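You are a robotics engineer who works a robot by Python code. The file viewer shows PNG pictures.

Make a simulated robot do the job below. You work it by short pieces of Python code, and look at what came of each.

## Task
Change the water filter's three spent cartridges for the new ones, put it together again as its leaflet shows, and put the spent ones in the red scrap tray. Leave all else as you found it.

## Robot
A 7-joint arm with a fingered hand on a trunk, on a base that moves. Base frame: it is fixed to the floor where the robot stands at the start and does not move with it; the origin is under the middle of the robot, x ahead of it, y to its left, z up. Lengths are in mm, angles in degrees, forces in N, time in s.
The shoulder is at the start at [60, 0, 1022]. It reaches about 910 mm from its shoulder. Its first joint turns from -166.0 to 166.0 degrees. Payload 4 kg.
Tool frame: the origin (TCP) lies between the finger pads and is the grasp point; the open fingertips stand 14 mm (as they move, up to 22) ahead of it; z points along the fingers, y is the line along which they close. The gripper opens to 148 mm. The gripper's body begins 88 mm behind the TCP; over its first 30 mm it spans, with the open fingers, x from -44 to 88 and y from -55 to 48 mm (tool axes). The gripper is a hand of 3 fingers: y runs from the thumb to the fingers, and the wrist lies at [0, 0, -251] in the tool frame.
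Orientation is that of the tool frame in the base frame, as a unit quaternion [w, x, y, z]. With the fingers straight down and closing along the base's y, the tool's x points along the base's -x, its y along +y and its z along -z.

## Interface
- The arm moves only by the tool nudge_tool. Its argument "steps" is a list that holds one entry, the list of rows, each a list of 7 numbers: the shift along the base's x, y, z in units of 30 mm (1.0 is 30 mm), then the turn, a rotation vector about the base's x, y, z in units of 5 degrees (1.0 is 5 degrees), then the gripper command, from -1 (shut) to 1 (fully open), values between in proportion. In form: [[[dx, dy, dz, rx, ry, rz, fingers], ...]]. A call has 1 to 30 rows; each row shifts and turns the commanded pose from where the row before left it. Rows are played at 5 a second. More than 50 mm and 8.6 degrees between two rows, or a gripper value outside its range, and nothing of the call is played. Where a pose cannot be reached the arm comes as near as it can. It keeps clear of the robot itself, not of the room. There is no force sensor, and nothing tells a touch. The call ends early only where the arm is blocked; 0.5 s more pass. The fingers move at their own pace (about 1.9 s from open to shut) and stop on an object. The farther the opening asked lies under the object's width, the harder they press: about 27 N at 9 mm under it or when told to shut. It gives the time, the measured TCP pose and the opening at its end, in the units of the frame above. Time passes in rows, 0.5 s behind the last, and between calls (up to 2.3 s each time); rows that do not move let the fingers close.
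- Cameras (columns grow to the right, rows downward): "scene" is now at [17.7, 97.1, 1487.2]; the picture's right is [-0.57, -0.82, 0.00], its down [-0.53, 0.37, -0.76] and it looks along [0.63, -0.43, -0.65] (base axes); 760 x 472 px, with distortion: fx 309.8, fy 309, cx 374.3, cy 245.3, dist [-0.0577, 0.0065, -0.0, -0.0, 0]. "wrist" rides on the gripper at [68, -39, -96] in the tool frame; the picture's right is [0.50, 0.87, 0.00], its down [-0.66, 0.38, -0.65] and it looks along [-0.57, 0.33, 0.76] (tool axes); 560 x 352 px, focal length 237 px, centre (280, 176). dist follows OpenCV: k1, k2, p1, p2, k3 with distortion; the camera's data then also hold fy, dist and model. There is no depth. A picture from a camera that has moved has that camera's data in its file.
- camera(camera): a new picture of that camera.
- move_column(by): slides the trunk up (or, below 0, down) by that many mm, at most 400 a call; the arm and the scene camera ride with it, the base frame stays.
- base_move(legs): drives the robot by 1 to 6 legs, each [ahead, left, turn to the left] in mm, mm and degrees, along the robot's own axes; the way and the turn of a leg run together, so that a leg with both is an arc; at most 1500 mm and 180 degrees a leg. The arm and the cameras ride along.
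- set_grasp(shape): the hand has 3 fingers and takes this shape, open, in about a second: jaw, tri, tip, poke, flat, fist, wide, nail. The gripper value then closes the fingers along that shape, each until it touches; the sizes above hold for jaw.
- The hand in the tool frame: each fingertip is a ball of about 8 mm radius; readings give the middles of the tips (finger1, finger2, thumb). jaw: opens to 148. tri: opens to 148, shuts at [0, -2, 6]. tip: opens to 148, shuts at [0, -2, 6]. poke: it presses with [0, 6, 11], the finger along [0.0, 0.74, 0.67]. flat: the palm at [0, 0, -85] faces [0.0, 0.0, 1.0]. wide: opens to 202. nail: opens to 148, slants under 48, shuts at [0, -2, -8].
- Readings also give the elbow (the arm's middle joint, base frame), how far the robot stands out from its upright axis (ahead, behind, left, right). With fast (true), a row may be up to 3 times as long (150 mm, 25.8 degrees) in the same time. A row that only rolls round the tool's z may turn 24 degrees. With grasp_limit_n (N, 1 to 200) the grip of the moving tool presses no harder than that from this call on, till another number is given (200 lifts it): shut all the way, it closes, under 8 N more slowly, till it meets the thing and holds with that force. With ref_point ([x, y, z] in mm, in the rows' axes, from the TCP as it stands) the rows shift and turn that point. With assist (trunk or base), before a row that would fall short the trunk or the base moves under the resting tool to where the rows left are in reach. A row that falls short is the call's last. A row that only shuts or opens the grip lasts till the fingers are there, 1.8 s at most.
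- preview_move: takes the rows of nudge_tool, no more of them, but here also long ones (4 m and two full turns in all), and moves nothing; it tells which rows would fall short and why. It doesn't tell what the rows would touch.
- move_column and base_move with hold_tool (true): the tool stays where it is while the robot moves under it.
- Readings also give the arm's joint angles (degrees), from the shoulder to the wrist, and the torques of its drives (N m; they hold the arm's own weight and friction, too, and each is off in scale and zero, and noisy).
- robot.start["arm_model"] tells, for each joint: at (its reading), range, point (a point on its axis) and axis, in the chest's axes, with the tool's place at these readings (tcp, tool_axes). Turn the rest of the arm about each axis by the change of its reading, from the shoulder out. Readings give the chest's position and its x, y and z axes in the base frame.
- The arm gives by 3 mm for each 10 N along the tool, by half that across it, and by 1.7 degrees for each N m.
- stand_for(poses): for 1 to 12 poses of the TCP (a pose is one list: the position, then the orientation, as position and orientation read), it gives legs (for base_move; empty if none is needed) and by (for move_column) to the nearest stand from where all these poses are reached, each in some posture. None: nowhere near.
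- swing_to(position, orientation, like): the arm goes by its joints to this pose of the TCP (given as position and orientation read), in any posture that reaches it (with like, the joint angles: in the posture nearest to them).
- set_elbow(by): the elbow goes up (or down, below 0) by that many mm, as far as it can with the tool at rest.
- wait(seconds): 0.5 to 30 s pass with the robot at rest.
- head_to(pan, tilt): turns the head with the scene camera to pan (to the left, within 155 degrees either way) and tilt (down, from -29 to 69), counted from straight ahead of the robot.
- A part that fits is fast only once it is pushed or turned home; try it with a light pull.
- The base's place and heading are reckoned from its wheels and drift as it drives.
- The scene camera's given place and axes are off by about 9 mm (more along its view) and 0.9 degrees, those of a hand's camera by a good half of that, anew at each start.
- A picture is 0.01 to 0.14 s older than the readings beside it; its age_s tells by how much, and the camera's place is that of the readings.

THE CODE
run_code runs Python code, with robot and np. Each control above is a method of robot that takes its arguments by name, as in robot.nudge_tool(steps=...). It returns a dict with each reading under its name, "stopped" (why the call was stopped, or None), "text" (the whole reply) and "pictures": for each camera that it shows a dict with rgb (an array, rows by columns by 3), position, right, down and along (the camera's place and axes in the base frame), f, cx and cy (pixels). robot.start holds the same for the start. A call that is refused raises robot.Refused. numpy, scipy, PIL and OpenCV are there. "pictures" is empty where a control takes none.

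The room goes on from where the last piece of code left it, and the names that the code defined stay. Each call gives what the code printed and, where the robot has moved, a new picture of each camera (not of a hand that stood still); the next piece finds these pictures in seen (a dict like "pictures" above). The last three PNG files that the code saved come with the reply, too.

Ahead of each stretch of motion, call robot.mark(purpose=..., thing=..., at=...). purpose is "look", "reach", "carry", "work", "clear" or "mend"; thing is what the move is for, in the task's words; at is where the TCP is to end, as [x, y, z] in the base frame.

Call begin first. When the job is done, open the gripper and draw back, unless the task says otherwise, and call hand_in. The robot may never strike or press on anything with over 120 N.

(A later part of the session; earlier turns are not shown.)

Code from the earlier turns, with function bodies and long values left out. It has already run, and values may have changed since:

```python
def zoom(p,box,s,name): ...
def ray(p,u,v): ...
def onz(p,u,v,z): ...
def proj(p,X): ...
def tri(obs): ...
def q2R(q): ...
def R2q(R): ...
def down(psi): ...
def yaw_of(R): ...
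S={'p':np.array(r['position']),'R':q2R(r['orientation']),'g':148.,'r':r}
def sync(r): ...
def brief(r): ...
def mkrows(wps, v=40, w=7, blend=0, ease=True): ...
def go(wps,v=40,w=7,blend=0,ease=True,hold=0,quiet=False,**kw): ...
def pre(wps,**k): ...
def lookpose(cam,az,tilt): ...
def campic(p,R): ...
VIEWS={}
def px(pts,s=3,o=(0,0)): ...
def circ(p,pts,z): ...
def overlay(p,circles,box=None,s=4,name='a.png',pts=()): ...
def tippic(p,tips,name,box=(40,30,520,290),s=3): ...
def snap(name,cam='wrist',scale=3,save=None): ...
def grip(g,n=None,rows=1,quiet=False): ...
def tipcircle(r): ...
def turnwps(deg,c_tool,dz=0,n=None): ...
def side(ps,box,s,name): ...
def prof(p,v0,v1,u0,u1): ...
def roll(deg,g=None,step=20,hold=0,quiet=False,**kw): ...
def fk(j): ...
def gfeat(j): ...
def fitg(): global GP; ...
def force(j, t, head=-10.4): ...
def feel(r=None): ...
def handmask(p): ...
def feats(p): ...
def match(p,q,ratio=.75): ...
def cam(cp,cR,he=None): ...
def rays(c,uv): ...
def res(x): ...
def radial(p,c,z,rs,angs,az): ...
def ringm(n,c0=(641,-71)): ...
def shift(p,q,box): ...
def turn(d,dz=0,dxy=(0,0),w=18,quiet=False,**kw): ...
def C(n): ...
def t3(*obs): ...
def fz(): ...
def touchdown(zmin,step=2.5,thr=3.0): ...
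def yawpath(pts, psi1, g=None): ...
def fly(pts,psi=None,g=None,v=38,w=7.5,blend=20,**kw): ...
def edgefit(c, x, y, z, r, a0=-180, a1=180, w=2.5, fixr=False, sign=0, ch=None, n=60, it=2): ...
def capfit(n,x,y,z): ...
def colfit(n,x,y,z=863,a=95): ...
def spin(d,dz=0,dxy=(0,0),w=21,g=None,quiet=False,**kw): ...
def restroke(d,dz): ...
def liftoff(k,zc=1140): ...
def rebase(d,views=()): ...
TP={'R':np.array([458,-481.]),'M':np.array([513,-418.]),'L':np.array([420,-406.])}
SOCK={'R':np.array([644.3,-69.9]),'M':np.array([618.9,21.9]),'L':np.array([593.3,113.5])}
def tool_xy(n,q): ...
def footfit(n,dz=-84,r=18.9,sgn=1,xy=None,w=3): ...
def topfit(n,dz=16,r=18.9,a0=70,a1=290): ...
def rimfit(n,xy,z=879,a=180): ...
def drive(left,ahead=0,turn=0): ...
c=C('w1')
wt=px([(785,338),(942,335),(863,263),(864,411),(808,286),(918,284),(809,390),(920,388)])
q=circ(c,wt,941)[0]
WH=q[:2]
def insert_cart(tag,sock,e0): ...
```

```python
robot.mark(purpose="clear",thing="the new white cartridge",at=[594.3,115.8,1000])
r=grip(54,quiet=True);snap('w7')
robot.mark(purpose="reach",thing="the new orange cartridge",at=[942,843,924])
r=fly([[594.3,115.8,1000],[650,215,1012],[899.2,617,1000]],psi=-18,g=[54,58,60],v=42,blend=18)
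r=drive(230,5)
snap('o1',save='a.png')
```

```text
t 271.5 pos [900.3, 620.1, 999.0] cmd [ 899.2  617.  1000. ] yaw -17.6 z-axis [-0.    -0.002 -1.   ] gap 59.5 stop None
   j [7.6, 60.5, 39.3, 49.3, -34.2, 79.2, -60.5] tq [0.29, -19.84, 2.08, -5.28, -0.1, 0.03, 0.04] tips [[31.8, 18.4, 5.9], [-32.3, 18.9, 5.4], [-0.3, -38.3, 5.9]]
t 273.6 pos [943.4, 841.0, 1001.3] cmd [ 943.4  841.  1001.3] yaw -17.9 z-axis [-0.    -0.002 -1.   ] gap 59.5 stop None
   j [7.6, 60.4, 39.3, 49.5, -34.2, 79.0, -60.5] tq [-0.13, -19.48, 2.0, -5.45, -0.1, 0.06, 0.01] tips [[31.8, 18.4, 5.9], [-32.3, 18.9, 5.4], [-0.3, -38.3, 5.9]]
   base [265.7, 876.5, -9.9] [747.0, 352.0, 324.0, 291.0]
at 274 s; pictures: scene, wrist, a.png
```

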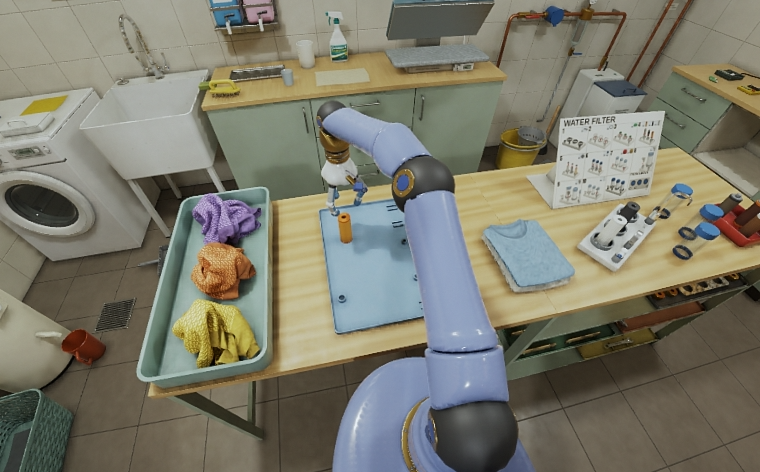

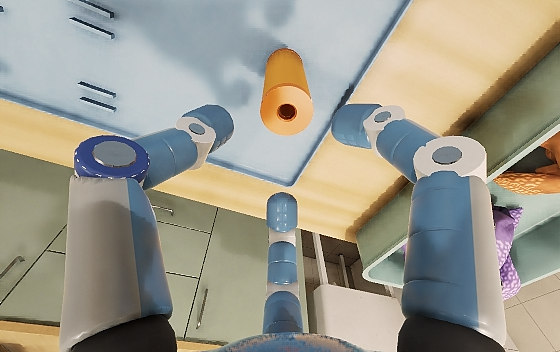

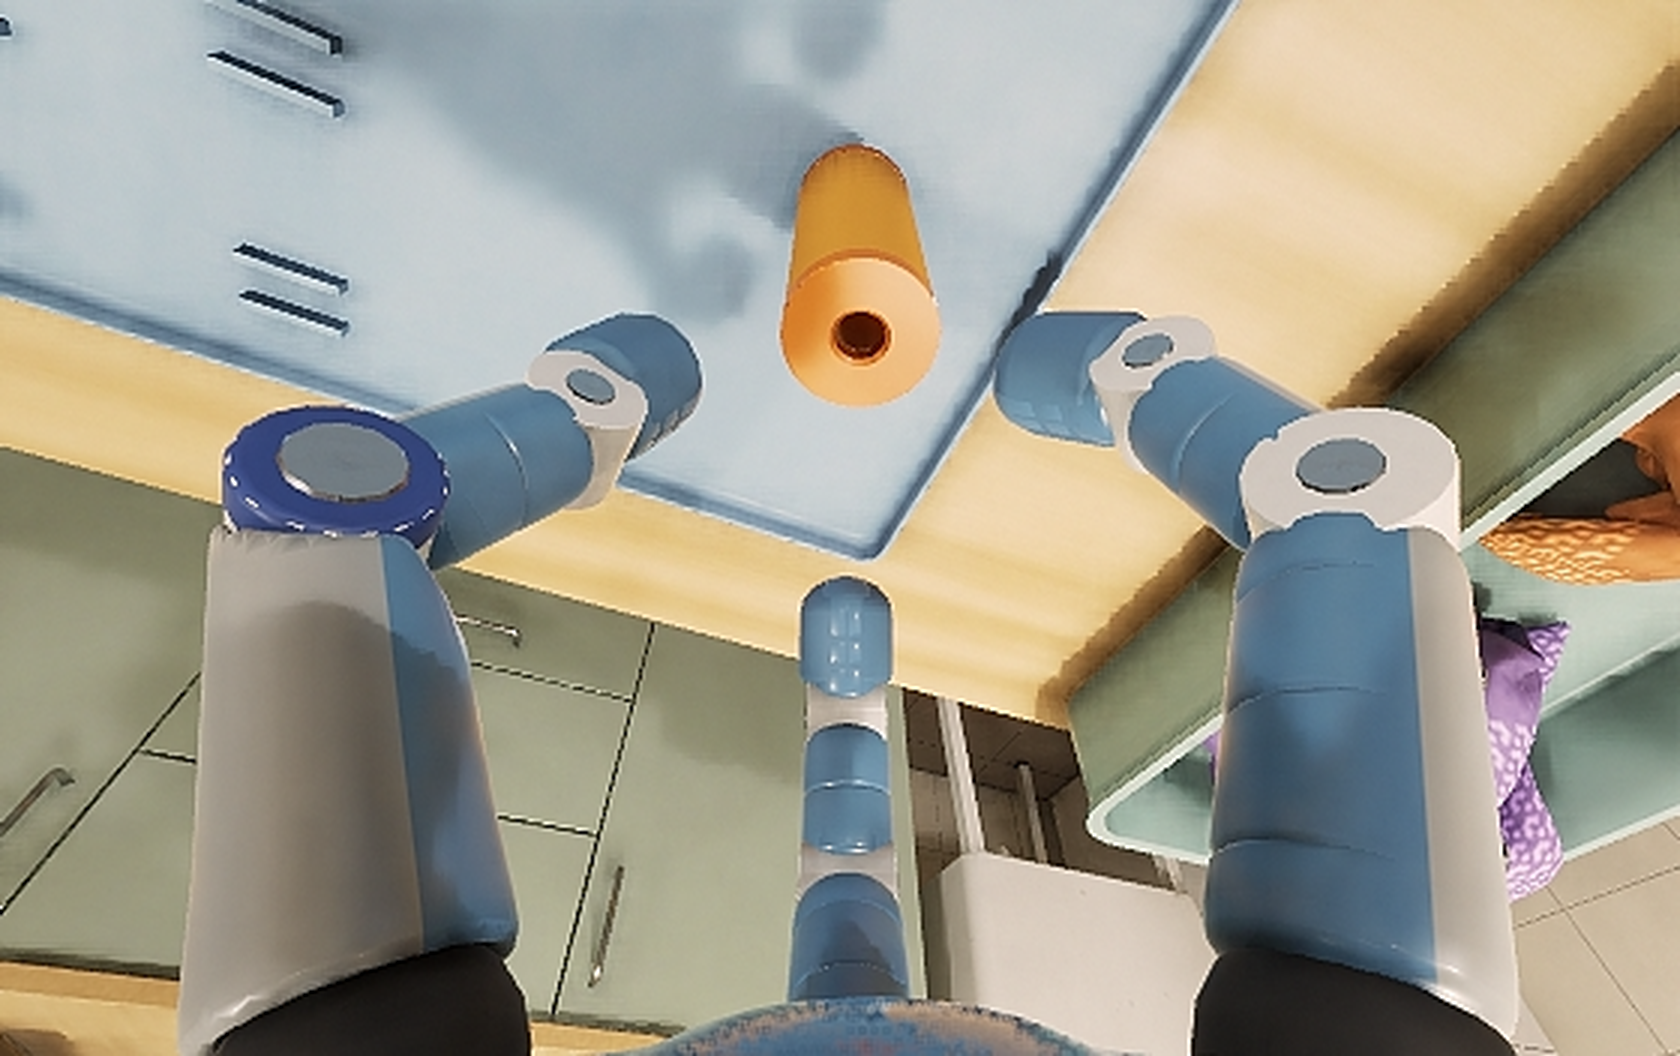

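```python
q,e=edgefit(C('o1'),942,844,941,19,50,310,w=4,ch=[-1,0,1],n=70);print(q,e);OR=q[:2]
r=fly([[*OR,980],[*OR,924]],psi=-18,g=[56,50],v=20,blend=8);feel()
snap('o2');ft=footfit('o2');tp=topfit('o2',17);print('foot',ft,'top',tp)
side([VIEWS['k2'],VIEWS['o2']],(215,40,350,240),5,'a.png')
```

```text
[940.88 844.26 941.    19.14] 0.11
t 275.2 pos [941.9, 843.2, 922.5] cmd [940.9 844.3 924. ] yaw -17.4 z-axis [-0.002 -0.002 -1.   ] gap 50.0 stop None
   j [7.7, 65.0, 36.9, 54.6, -35.5, 69.9, -59.0] tq [-0.39, -20.17, 2.17, -5.19, -0.07, -0.02, 0.02] tips [[27.5, 16.6, 5.1], [-28.7, 16.0, 5.6], [-0.1, -33.1, 6.3]]
   F [-0.6  0.1  0. ] M [-0.09 -0.19 -0.04] tips (array([-0.4, -0.4]), 32.7)
foot (array([940.74, 844.92, 840.  ,  18.9 ]), 0.1, array([0.3, 0.6])) top (array([941.48, 844.98, 941.  ,  19.32]), 0.09, array([-0.3,  0.9]))
at 275 s; pictures: scene, wrist, a.png
```

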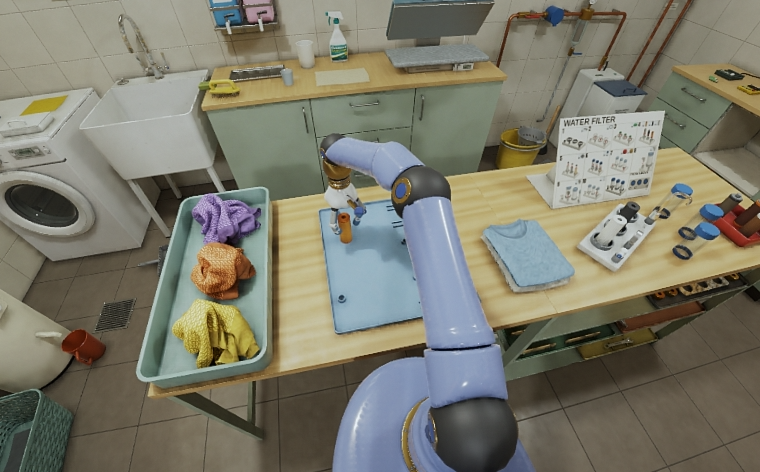

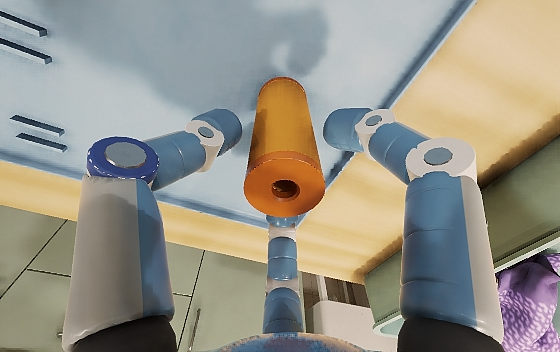

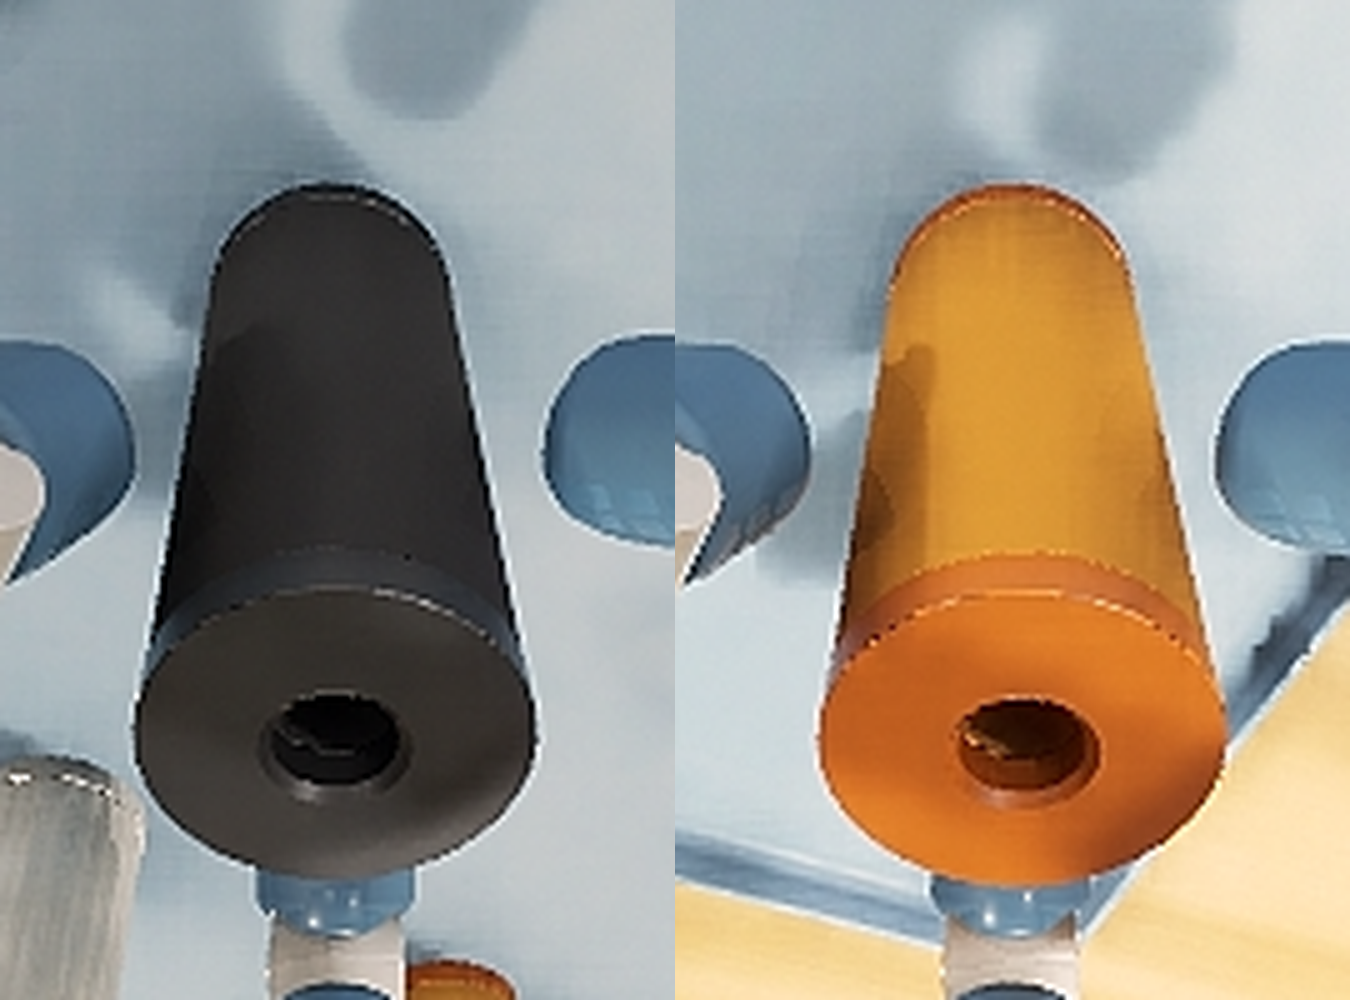

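```python
r=grip(0,15);feel();snap('o3');print(footfit('o3'),topfit('o3',17))
robot.mark(purpose="carry",thing="the new orange cartridge",at=[645,-68,952])
r=fly([[*OR,975],[806,756,1080]],v=36,blend=16);feel()
assert r['finger_gap']>28
r=drive(-834,-17)
snap('o4',save='a.png')
```

```text
t 276.6 pos [941.9, 843.4, 922.6] cmd [940.9 844.3 924. ] yaw -17.4 z-axis [-0.002 -0.002 -1.   ] gap 32.9 stop None
   j [7.8, 65.0, 36.9, 54.7, -35.5, 69.9, -59.0] tq [-0.28, -19.88, 2.25, -5.62, -0.07, 0.01, 0.02] tips [[22.7, 13.8, 5.2], [-19.3, 12.1, 4.3], [-0.4, -21.7, 5.5]]
   F [-0.1 -0.1  0.1] M [-0.03 -0.05 -0.04] tips (array([2.1, 1.9]), 23.7)
(array([941.59, 846.12, 840.  ,  18.9 ]), 0.1, array([-0.1,  2. ])) (array([941.69, 846.99, 941.  ,  19.38]), 0.1, array([0.1, 2.8]))
t 278.9 pos [804.4, 755.5, 1080.3] cmd [ 806.  756. 1080.] yaw -17.4 z-axis [ 0.  0. -1.] gap 32.9 stop None
   j [34.2, 33.4, 46.0, 86.9, -24.9, 70.3, -67.2] tq [-0.73, -13.61, 1.9, -6.44, -0.17, 0.14, 0.04] tips [[22.7, 13.8, 5.2], [-19.3, 12.1, 4.3], [-0.4, -21.7, 5.5]]
   F [ 0.8 -0.1  0.4] M [-0.12  0.26 -0.06] tips (array([2.1, 1.9]), 23.7)
t 284.1 pos [645.5, -96.2, 1078.0] cmd [ 645.5  -96.2 1078. ] yaw -16.4 z-axis [-0.002  0.    -1.   ] gap 33.1 stop None
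   j [34.1, 33.6, 45.9, 86.8, -24.9, 70.4, -67.2] tq [-0.74, -13.91, 2.08, -6.33, -0.09, 0.11, 0.02] tips [[21.2, 12.9, 4.4], [-19.8, 11.7, 4.4], [-0.4, -21.7, 5.5]]
   base [100.1, 16.8, -9.1] [617.0, 352.0, 323.0, 295.0]
at 284 s; pictures: scene, wrist, a.png
```

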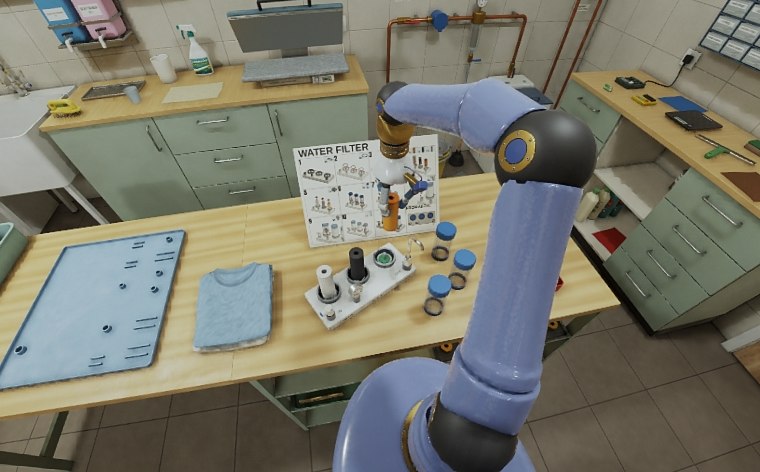

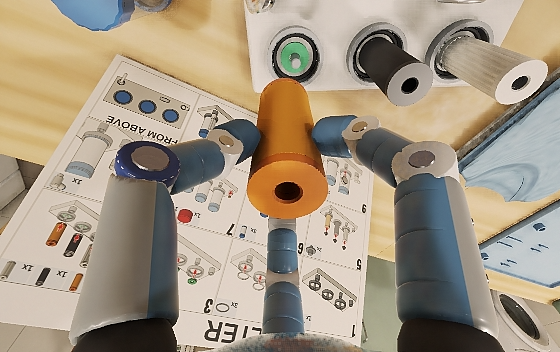

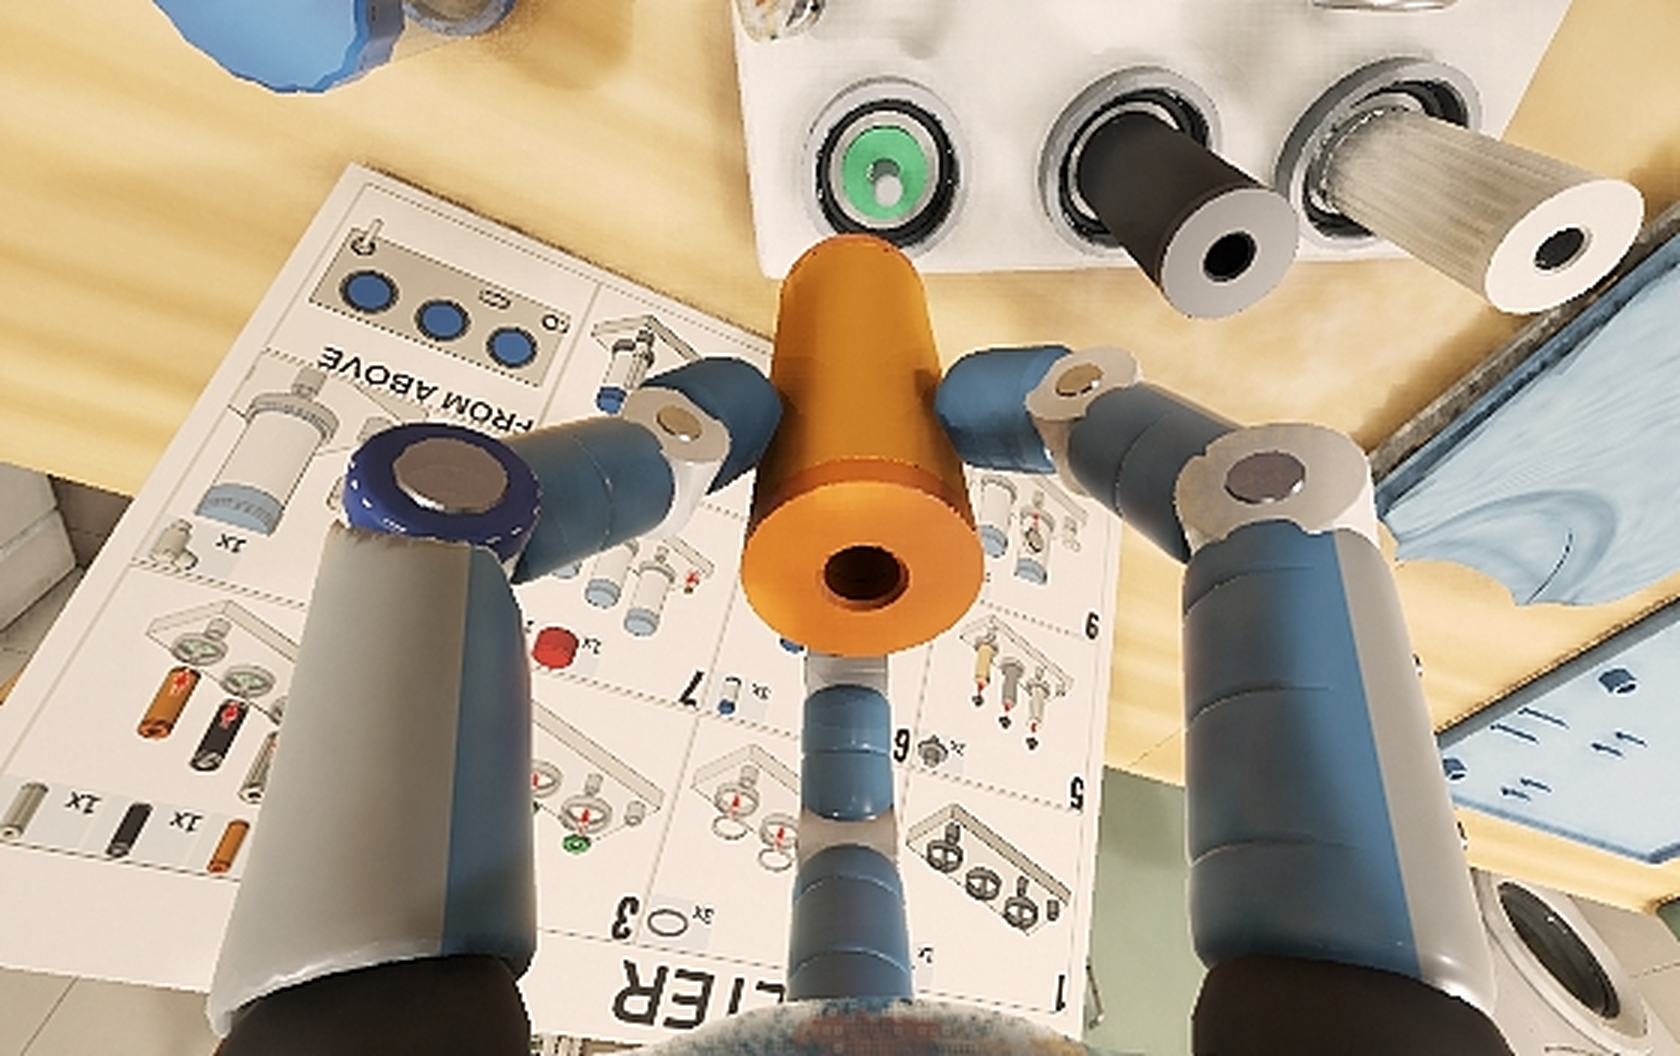

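```python
c=C('o4')
g=onz(c,*px([(888,187)])[0],893);print('spigot',g)
Rr=rimfit('o4',g[:2],879.5,130);print(Rr,colfit('o4',*g[:2],868.5))
Mm=rimfit('o4',g[:2]+[-25.4,91.8],879.5,100);Ll=rimfit('o4',g[:2]+[-51,183.4],879.5,90);print(Mm,Ll)
for z in (966,968,970): print(z,onz(c,*px([(1230,256)])[0],z).round(1),onz(c,*px([(1563,247)])[0],z).round(1))
for n,uv in (('o4',(354,163)),('c4',(350,152))): print(n,'leaflet corner',onz(C(n),*px([uv])[0],840).round(1))
for n,uv in (('o4',[(294,92),(200,42),(365,45),(240,78),(340,76)]),('c4',[(282,78),(188,35),(347,30),(228,66),(325,62)])): print(n,'housing',circ(C(n),px(uv),957))
print('c4 sockets',rimfit('c4',SOCK['R'],879.5),rimfit('c4',SOCK['M'],879.5,100),rimfit('c4',SOCK['L'],879.5,90))
print(footfit('o4'),topfit('o4',17))
```

```text
spigot [640.76513156 -79.39798412 893.        ]
(array([641.9 , -79.24, 879.5 ,  27.26]), 0.2) (array([642.97, -78.92, 868.5 ,  33.72]), 0.17)
(array([617.77,  11.59, 879.5 ,  27.34]), 0.25) (array([593.97, 103.67, 879.5 ,  27.7 ]), 0.3)
966 [618.   14.2 966. ] [593.9 107.7 966. ]
968 [617.6  13.  968. ] [593.7 105.6 968. ]
970 [617.1  11.7 970. ] [593.4 103.4 970. ]
o4 leaflet corner [ 696.4 -299.5  840. ]
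c4 leaflet corner [ 697.6 -289.6  840. ]
o4 housing (array([ 611.9, -251. ,   25.6]), np.float64(1.0))
c4 housing (array([ 610.2, -245.2,   29.1]), np.float64(0.8))
c4 sockets (array([641.74, -70.78, 879.5 ,  27.29]), 0.1) (array([616.64,  19.71, 879.5 ,  27.27]), 0.25) (array([592.18, 111.89, 879.5 ,  27.82]), 0.21)
(array([645.84, -93.75, 994.  ,  18.9 ]), 0.1, array([0.4, 2.4])) (array([ 647.06,  -93.84, 1095.  ,   19.44]), 0.11, array([-0.8,  2.7]))
at 284 s; pictures: none, as the robot has not moved
```

```python
DS=np.array([0.5,-8.3])
robot.mark(purpose="carry",thing="the new orange cartridge",at=[642.7,-81.4,951])
rows_=yawpath([[642.7,-81.4,1040],[642.7,-81.4,983]],-18)
r=go(rows_,v=22,blend=10);S['psi']=-18
def insert2(tag,sock):
    f0,m=feel();snap(tag+'a')
    s_=rimfit(tag+'a',sock,879.5,100);o_=colfit(tag+'a',*sock,868.5);ft=footfit(tag+'a');print(s_,o_,ft)
    e=(s_[0][:2]+o_[0][:2])/2-ft[0][:2];print('error',e)
    assert np.linalg.norm(e)<3
    r=go([(S['p']+[*e,-4],None,None),(S['p']+[*e,-11],None,None)],v=3,ease=False);f,m=feel()
    assert f[2]>f0[2]-3
    r=go([([*S['p'][:2],952],None,None)],v=5,ease=False);f,m=feel()
    if f[2]>f0[2]-2.5: print(touchdown(946,step=2,thr=2))
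    snap(tag+'b');side([VIEWS['c2'],VIEWS[tag+'a'],VIEWS[tag+'b']],(215,40,350,240),4,'a.png')
insert2('o5',(643,-79))
```

```text
t 286.4 pos [642.2, -80.6, 982.3] cmd [642.7 -81.4 983. ] yaw -17.5 z-axis [-0.006  0.001 -1.   ] gap 33.1 stop None
   j [30.3, 39.3, 41.0, 95.1, -29.6, 57.2, -60.9] tq [-0.09, -14.57, 2.23, -5.4, -0.02, 0.05, -0.04] tips [[22.4, 11.7, 4.6], [-19.4, 12.5, 5.0], [-0.3, -23.0, 6.7]]
   F [-0.3 -0.2 -0.3] M [ 0.07 -0.05  0.02] tips (array([1.3, 0.7]), 23.8)
(array([642.31, -78.6 , 879.5 ,  27.88]), 0.25) (array([642.75, -78.87, 868.5 ,  33.62]), 0.29) (array([642.8 , -78.33, 899.  ,  18.9 ]), 0.17, array([0.9, 3. ]))
error [-0.27  -0.405]
t 287.7 pos [641.7, -81.3, 972.0] cmd [642.4 -81.8 972. ] yaw -17.5 z-axis [-0.004 -0.001 -1.   ] gap 33.3 stop None
   j [29.9, 40.1, 40.3, 95.8, -30.3, 55.7, -60.4] tq [-0.15, -14.48, 2.21, -5.7, -0.01, 0.15, -0.04] tips [[22.2, 13.6, 5.5], [-19.4, 12.5, 5.0], [0.3, -22.4, 6.2]]
   F [ 0.3 -0.3  0. ] M [0.1  0.16 0.02] tips (array([1.7, 1.4]), 23.8)
t 288.8 pos [642.6, -80.6, 951.9] cmd [642.4 -81.8 952. ] yaw -17.5 z-axis [-0.006 -0.001 -1.   ] gap 33.0 stop None
   j [29.0, 41.9, 39.0, 96.5, -31.6, 53.3, -59.4] tq [-0.66, -14.81, 2.15, -5.01, -0.07, 0.1, 0.0] tips [[22.2, 13.6, 5.5], [-20.2, 11.5, 5.1], [0.3, -22.4, 6.2]]
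   F [-0.2  0.4 -1. ] M [-0.15  0.01 -0.02] tips (array([1.5, 1.5]), 23.9)
  z 950.0 [642.4, -80.9, 950.6] [-0.2  0.2 -0.6]
  z 948.0 [642.0, -80.6, 948.9] [ 0.6  0.3 -5.4]
True
at 290 s; pictures: scene, wrist, a.png
```

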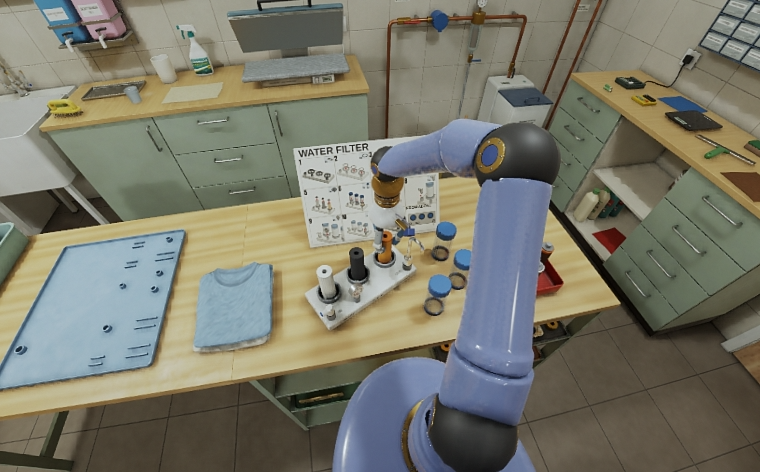

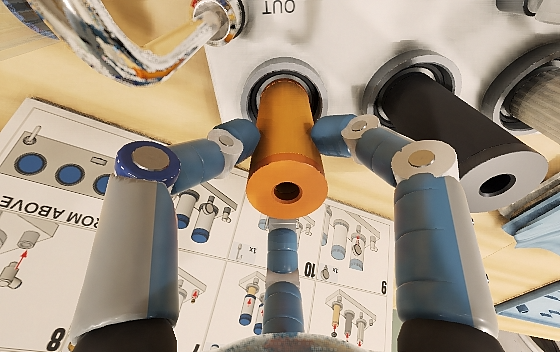

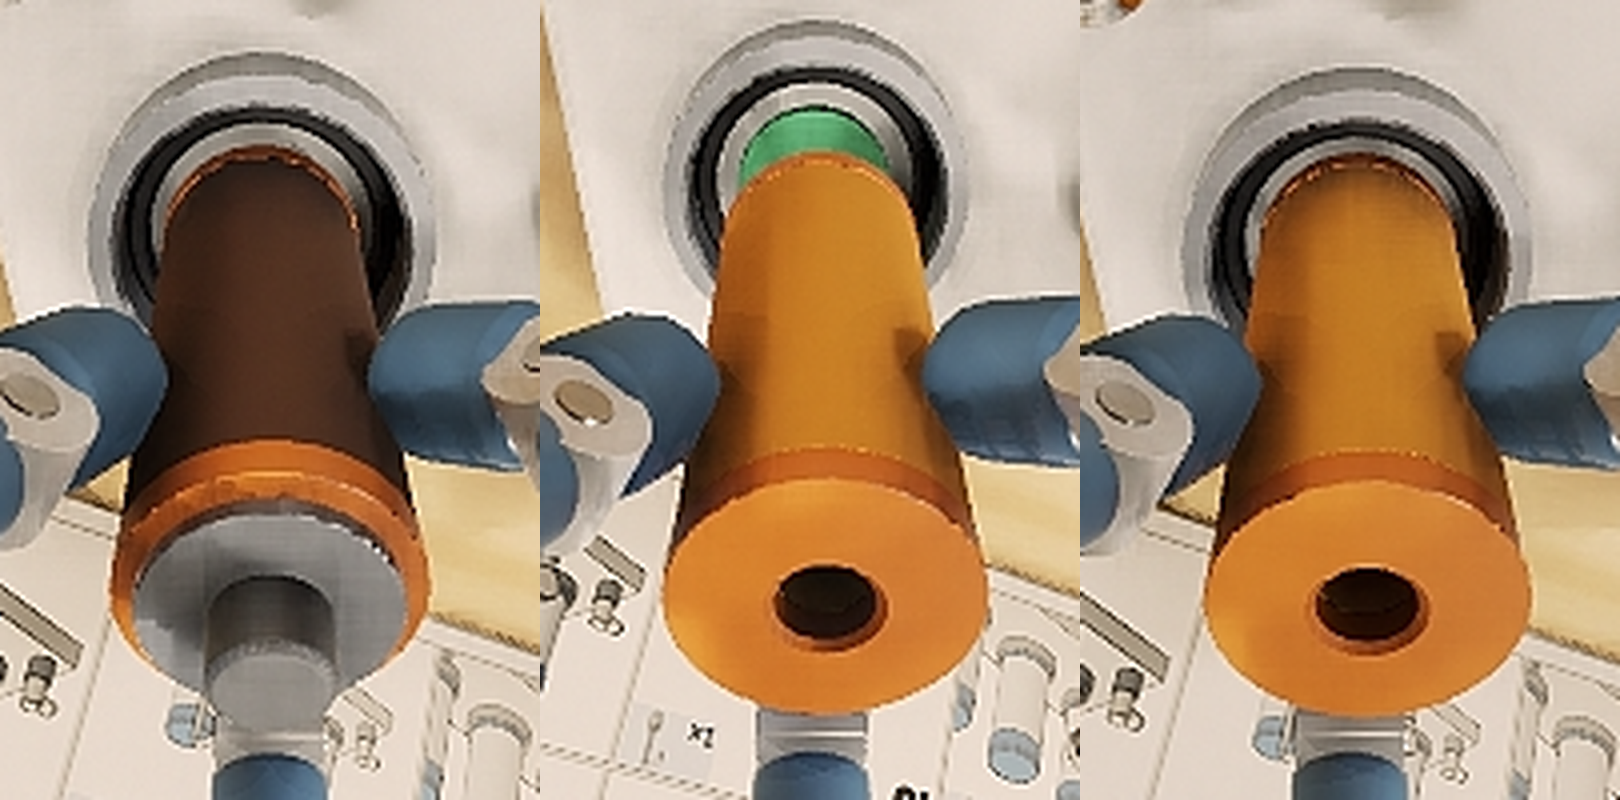

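```python
robot.mark(purpose="clear",thing="the new orange cartridge",at=[642.4,-81.8,1000])
r=grip(54,quiet=True);snap('o7');print(topfit('o7',19))
SOCK={'R':np.array([642.8,-78.9]),'M':np.array([618.4,13.0]),'L':np.array([594.0,104.8])}
TPn={k:v+DS for k,v in TP.items()};HPn={k:v+DS for k,v in {'R':np.array([614.3,-245.]),'M':np.array([508.7,-238.7]),'L':np.array([462.4,-139.])}.items()}
robot.mark(purpose="reach",thing="the right stage's plug",at=[*TPn['R'],957])
r=fly([[642.4,-81.8,1005],[630,-120,1042],[570,-260,1035],[470,-460,1000],[*TPn['R'],980]],psi=-60,g=[54,50,40,36,36],blend=16);feel()
snap('q1');zoom(VIEWS['q1'],(200,20,360,220),6,'a.png')
```

```text
(array([643.56, -79.13, 967.  ,  19.41]), 0.11, array([-0.2,  2.9]))
t 294.5 pos [459.8, -482.5, 981.1] cmd [ 459.5 -484.3  980. ] yaw -59.3 z-axis [-0.002  0.004 -1.   ] gap 33.7 stop None
   j [64.6, 49.4, 27.0, 70.1, -22.1, 65.8, -76.4] tq [-0.55, -18.07, 1.46, -5.77, -0.16, -0.01, 0.04] tips [[22.6, 13.2, 5.8], [-22.2, 12.8, 6.2], [-0.3, -25.8, 6.0]]
   F [-0.   0.3 -0.1] M [-0.21  0.09 -0.06] tips (array([0.3, 0.1]), 25.9)
at 295 s; pictures: scene, wrist, a.png
```

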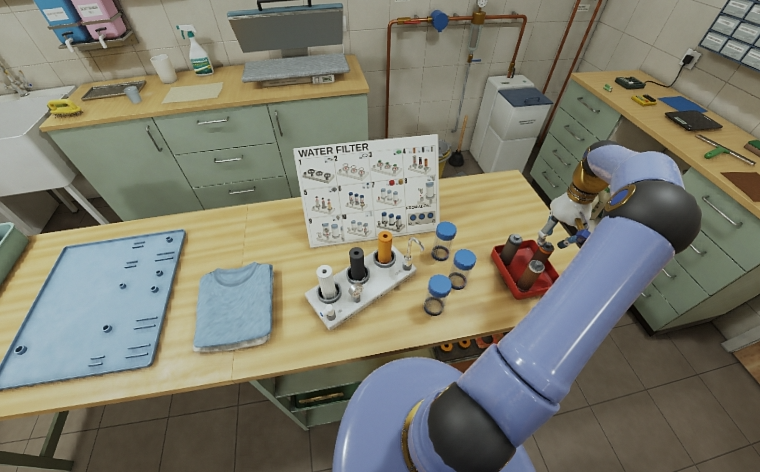

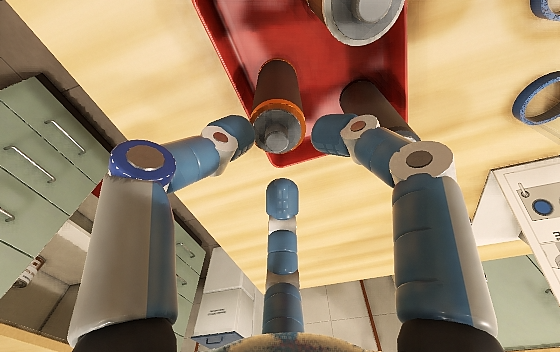

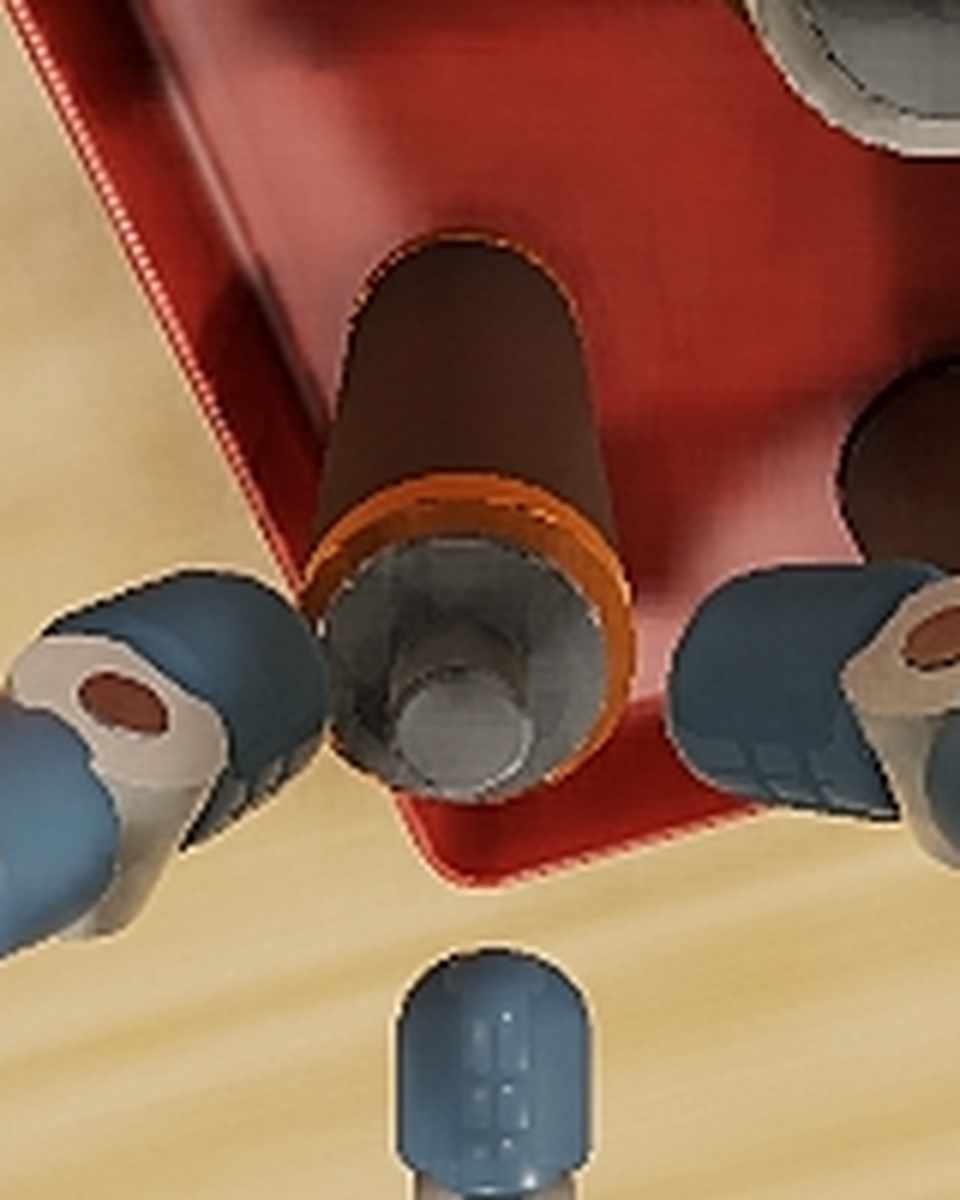

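```python
c=C('q1');o=(200,20)
kt=px([(392,732),(533,728),(462,672),(462,796),(412,690),(513,688)],6,o)
dc=px([(318,665),(611,665),(462,540),(462,800),(362,577),(565,577),(365,762),(562,760)],6,o)
for nm,p_ in dict(disc=dc,knobtop=kt).items(): print(nm,[(z,circ(c,p_,z)[0].tolist()) for z in ((938,941,944) if nm=='disc' else (949,952,955))])
for z in (836,839,842): print(z,edgefit(c,457,-487,z,18.9,-65,65,w=3,fixr=True))
print(edgefit(c,457,-487,935,19,-60,60,w=3,fixr=True,ch=[-1,-1,0]))
c=C('p1');print('ref',edgefit(c,644,-70,868.5,18.9,-65,65,w=3,fixr=True),edgefit(c,644,-70,964.5,19,-60,60,w=3,fixr=True,ch=[-1,-1,0]))
```

```text
disc [(938, [461.5, -489.0, 16.4]), (941, [460.0, -488.1, 16.0]), (944, [458.5, -487.2, 15.7])]
knobtop [(949, [462.0, -489.3, 7.7]), (952, [460.3, -488.3, 7.5]), (955, [458.7, -487.3, 7.3])]
836 (array([ 461.61, -489.27,  836.  ,   18.9 ]), 0.18)
839 (array([ 460.97, -488.87,  839.  ,   18.9 ]), 0.17)
842 (array([ 460.33, -488.5 ,  842.  ,   18.9 ]), 0.18)
(array([ 458.55, -487.23,  935.  ,   19.  ]), 0.05)
ref (array([643.88, -69.93, 868.5 ,  18.9 ]), 0.15) (array([643.14, -70.57, 964.5 ,  19.  ]), 0.09)
at 295 s; pictures: none, as the robot has not moved
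```

```python
def pick_plug(tag,xy,zt):
    f0=fz()
    r=go([([*xy,zt+13],None,24),([*xy,zt+5.3],None,23)],v=7,blend=0);f,m=feel()
    if f[2]<f0[2]-2.2:
        r=go([(S['p']+[0,0,min(2,(f0[2]-f[2])*.3)],None,None)],v=2,ease=False);feel()
    snap(tag+'a')
    r=grip(0,9,rows=2);feel();snap(tag+'b')
    r=go([(S['p']+[0,0,6],None,None)],v=3,ease=False);feel();snap(tag+'c')
    side([VIEWS[tag+'a'],VIEWS[tag+'b'],VIEWS[tag+'c']],(230,60,335,215),5,'a.png')
robot.mark(purpose="reach",thing="the right stage's plug",at=[460.5,-488.5,957])
pick_plug('q2',(460.5,-488.5),951.7)
```

```text
t 296.2 pos [459.2, -488.2, 958.7] cmd [ 460.5 -488.5  957. ] yaw -59.3 z-axis [-0.001  0.003 -1.   ] gap 22.6 stop None
   j [64.2, 51.8, 26.2, 69.6, -22.7, 63.8, -76.6] tq [0.53, -15.05, 0.76, -4.48, -0.34, 0.0, -0.02] tips [[13.1, 6.5, 2.6], [-13.9, 8.9, 5.2], [0.0, -17.0, 5.2]]
   F [-0.8 -0.7 -5.5] M [-0.06 -0.01  0.  ] tips (array([-1.2, -0.9]), 16.1)
t 296.8 pos [459.4, -489.8, 961.6] cmd [ 460.5 -488.5  958.6] yaw -59.3 z-axis [ 0.001  0.006 -1.   ] gap 23.6 stop None
   j [64.3, 51.9, 26.3, 68.9, -22.6, 64.4, -76.8] tq [-0.38, -14.13, 1.14, -3.98, 0.02, 0.24, -0.04] tips [[15.6, 9.2, 6.2], [-18.0, 9.7, 5.9], [-0.3, -19.5, 5.9]]
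   F [-0.1  0.5 -6.4] M [0.07 0.05 0.02] tips (array([-1.3, -0.2]), 19.4)
t 298.4 pos [458.7, -488.3, 960.6] cmd [ 460.5 -488.5  958.6] yaw -59.3 z-axis [-0.004  0.    -1.   ] gap 14.9 stop None
   j [64.3, 51.6, 26.2, 69.6, -22.7, 63.8, -76.6] tq [-0.34, -16.61, 1.05, -4.5, -0.14, 0.23, 0.05] tips [[14.6, 8.7, 3.7], [-11.7, 8.5, 6.1], [-0.2, -13.2, 5.9]]
   F [-0.8  1.1 -3. ] M [-0.22  0.06 -0.07] tips (array([1.5, 1.6]), 14.9)
t 299.2 pos [460.9, -489.0, 963.7] cmd [ 460.5 -488.5  964.6] yaw -59.3 z-axis [-0.002  0.001 -1.   ] gap 14.8 stop None
   j [64.1, 51.5, 26.2, 69.1, -22.6, 64.4, -76.6] tq [0.09, -18.74, 1.71, -5.72, 0.07, 0.15, -0.05] tips [[14.0, 8.0, 4.7], [-12.9, 6.7, 6.4], [0.2, -13.5, 5.7]]
   F [-1.1  0.8  1. ] M [-0.03 -0.24  0.03] tips (array([0.8, 1.3]), 14.8)
at 299 s; pictures: scene, wrist, a.png
```

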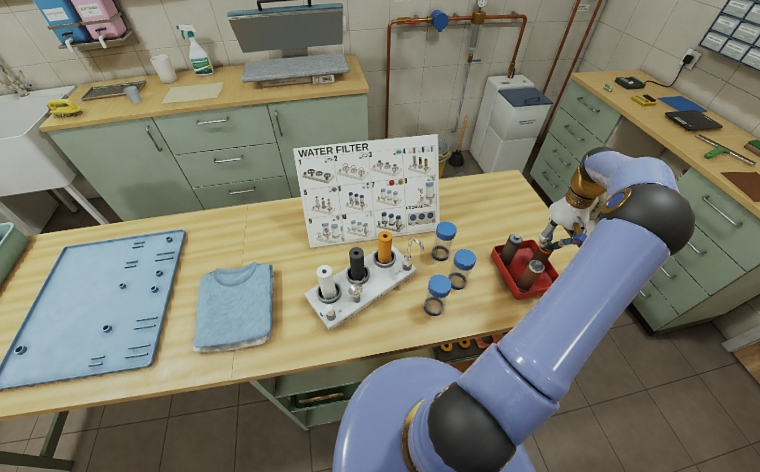

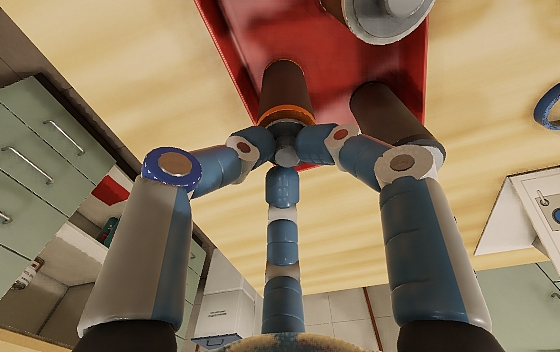

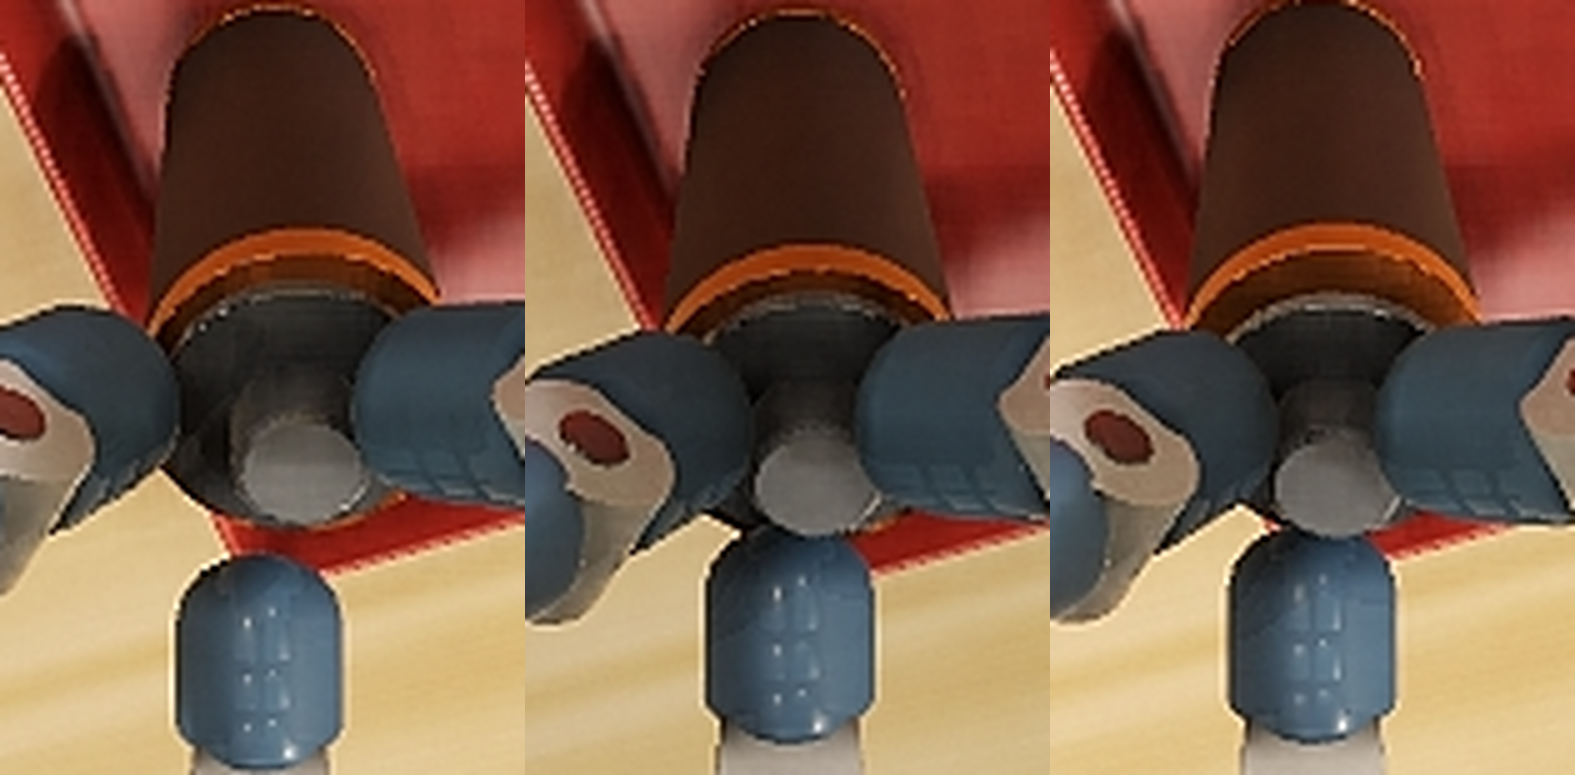

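```python
robot.mark(purpose="carry",thing="the right stage's plug",at=[460.5,-488.5,995])
r=go([(S['p']+[-.3,-.8,14],None,None),(S['p']+[-.3,-.8,32],None,None)],v=6);feel();snap('q3')
zoom(VIEWS['q3'],(200,20,360,220),6,'a.png');zoom(snap('sq3','scene'),(490,200,600,310),9,'b.png')
```

```text
t 301.1 pos [459.7, -489.3, 996.3] cmd [ 460.2 -489.3  996.6] yaw -59.3 z-axis [-0.002  0.001 -1.   ] gap 14.8 stop None
   j [64.3, 49.3, 26.7, 67.2, -21.6, 68.3, -77.6] tq [-0.83, -17.59, 1.47, -6.28, -0.04, 0.13, -0.05] tips [[14.0, 8.0, 4.7], [-12.9, 6.7, 6.4], [0.2, -13.5, 5.7]]
   F [ 0.4 -0.3  0.1] M [0.1  0.15 0.03] tips (array([0.8, 1.3]), 14.8)
at 301 s; pictures: scene, wrist, a.png, b.png
```

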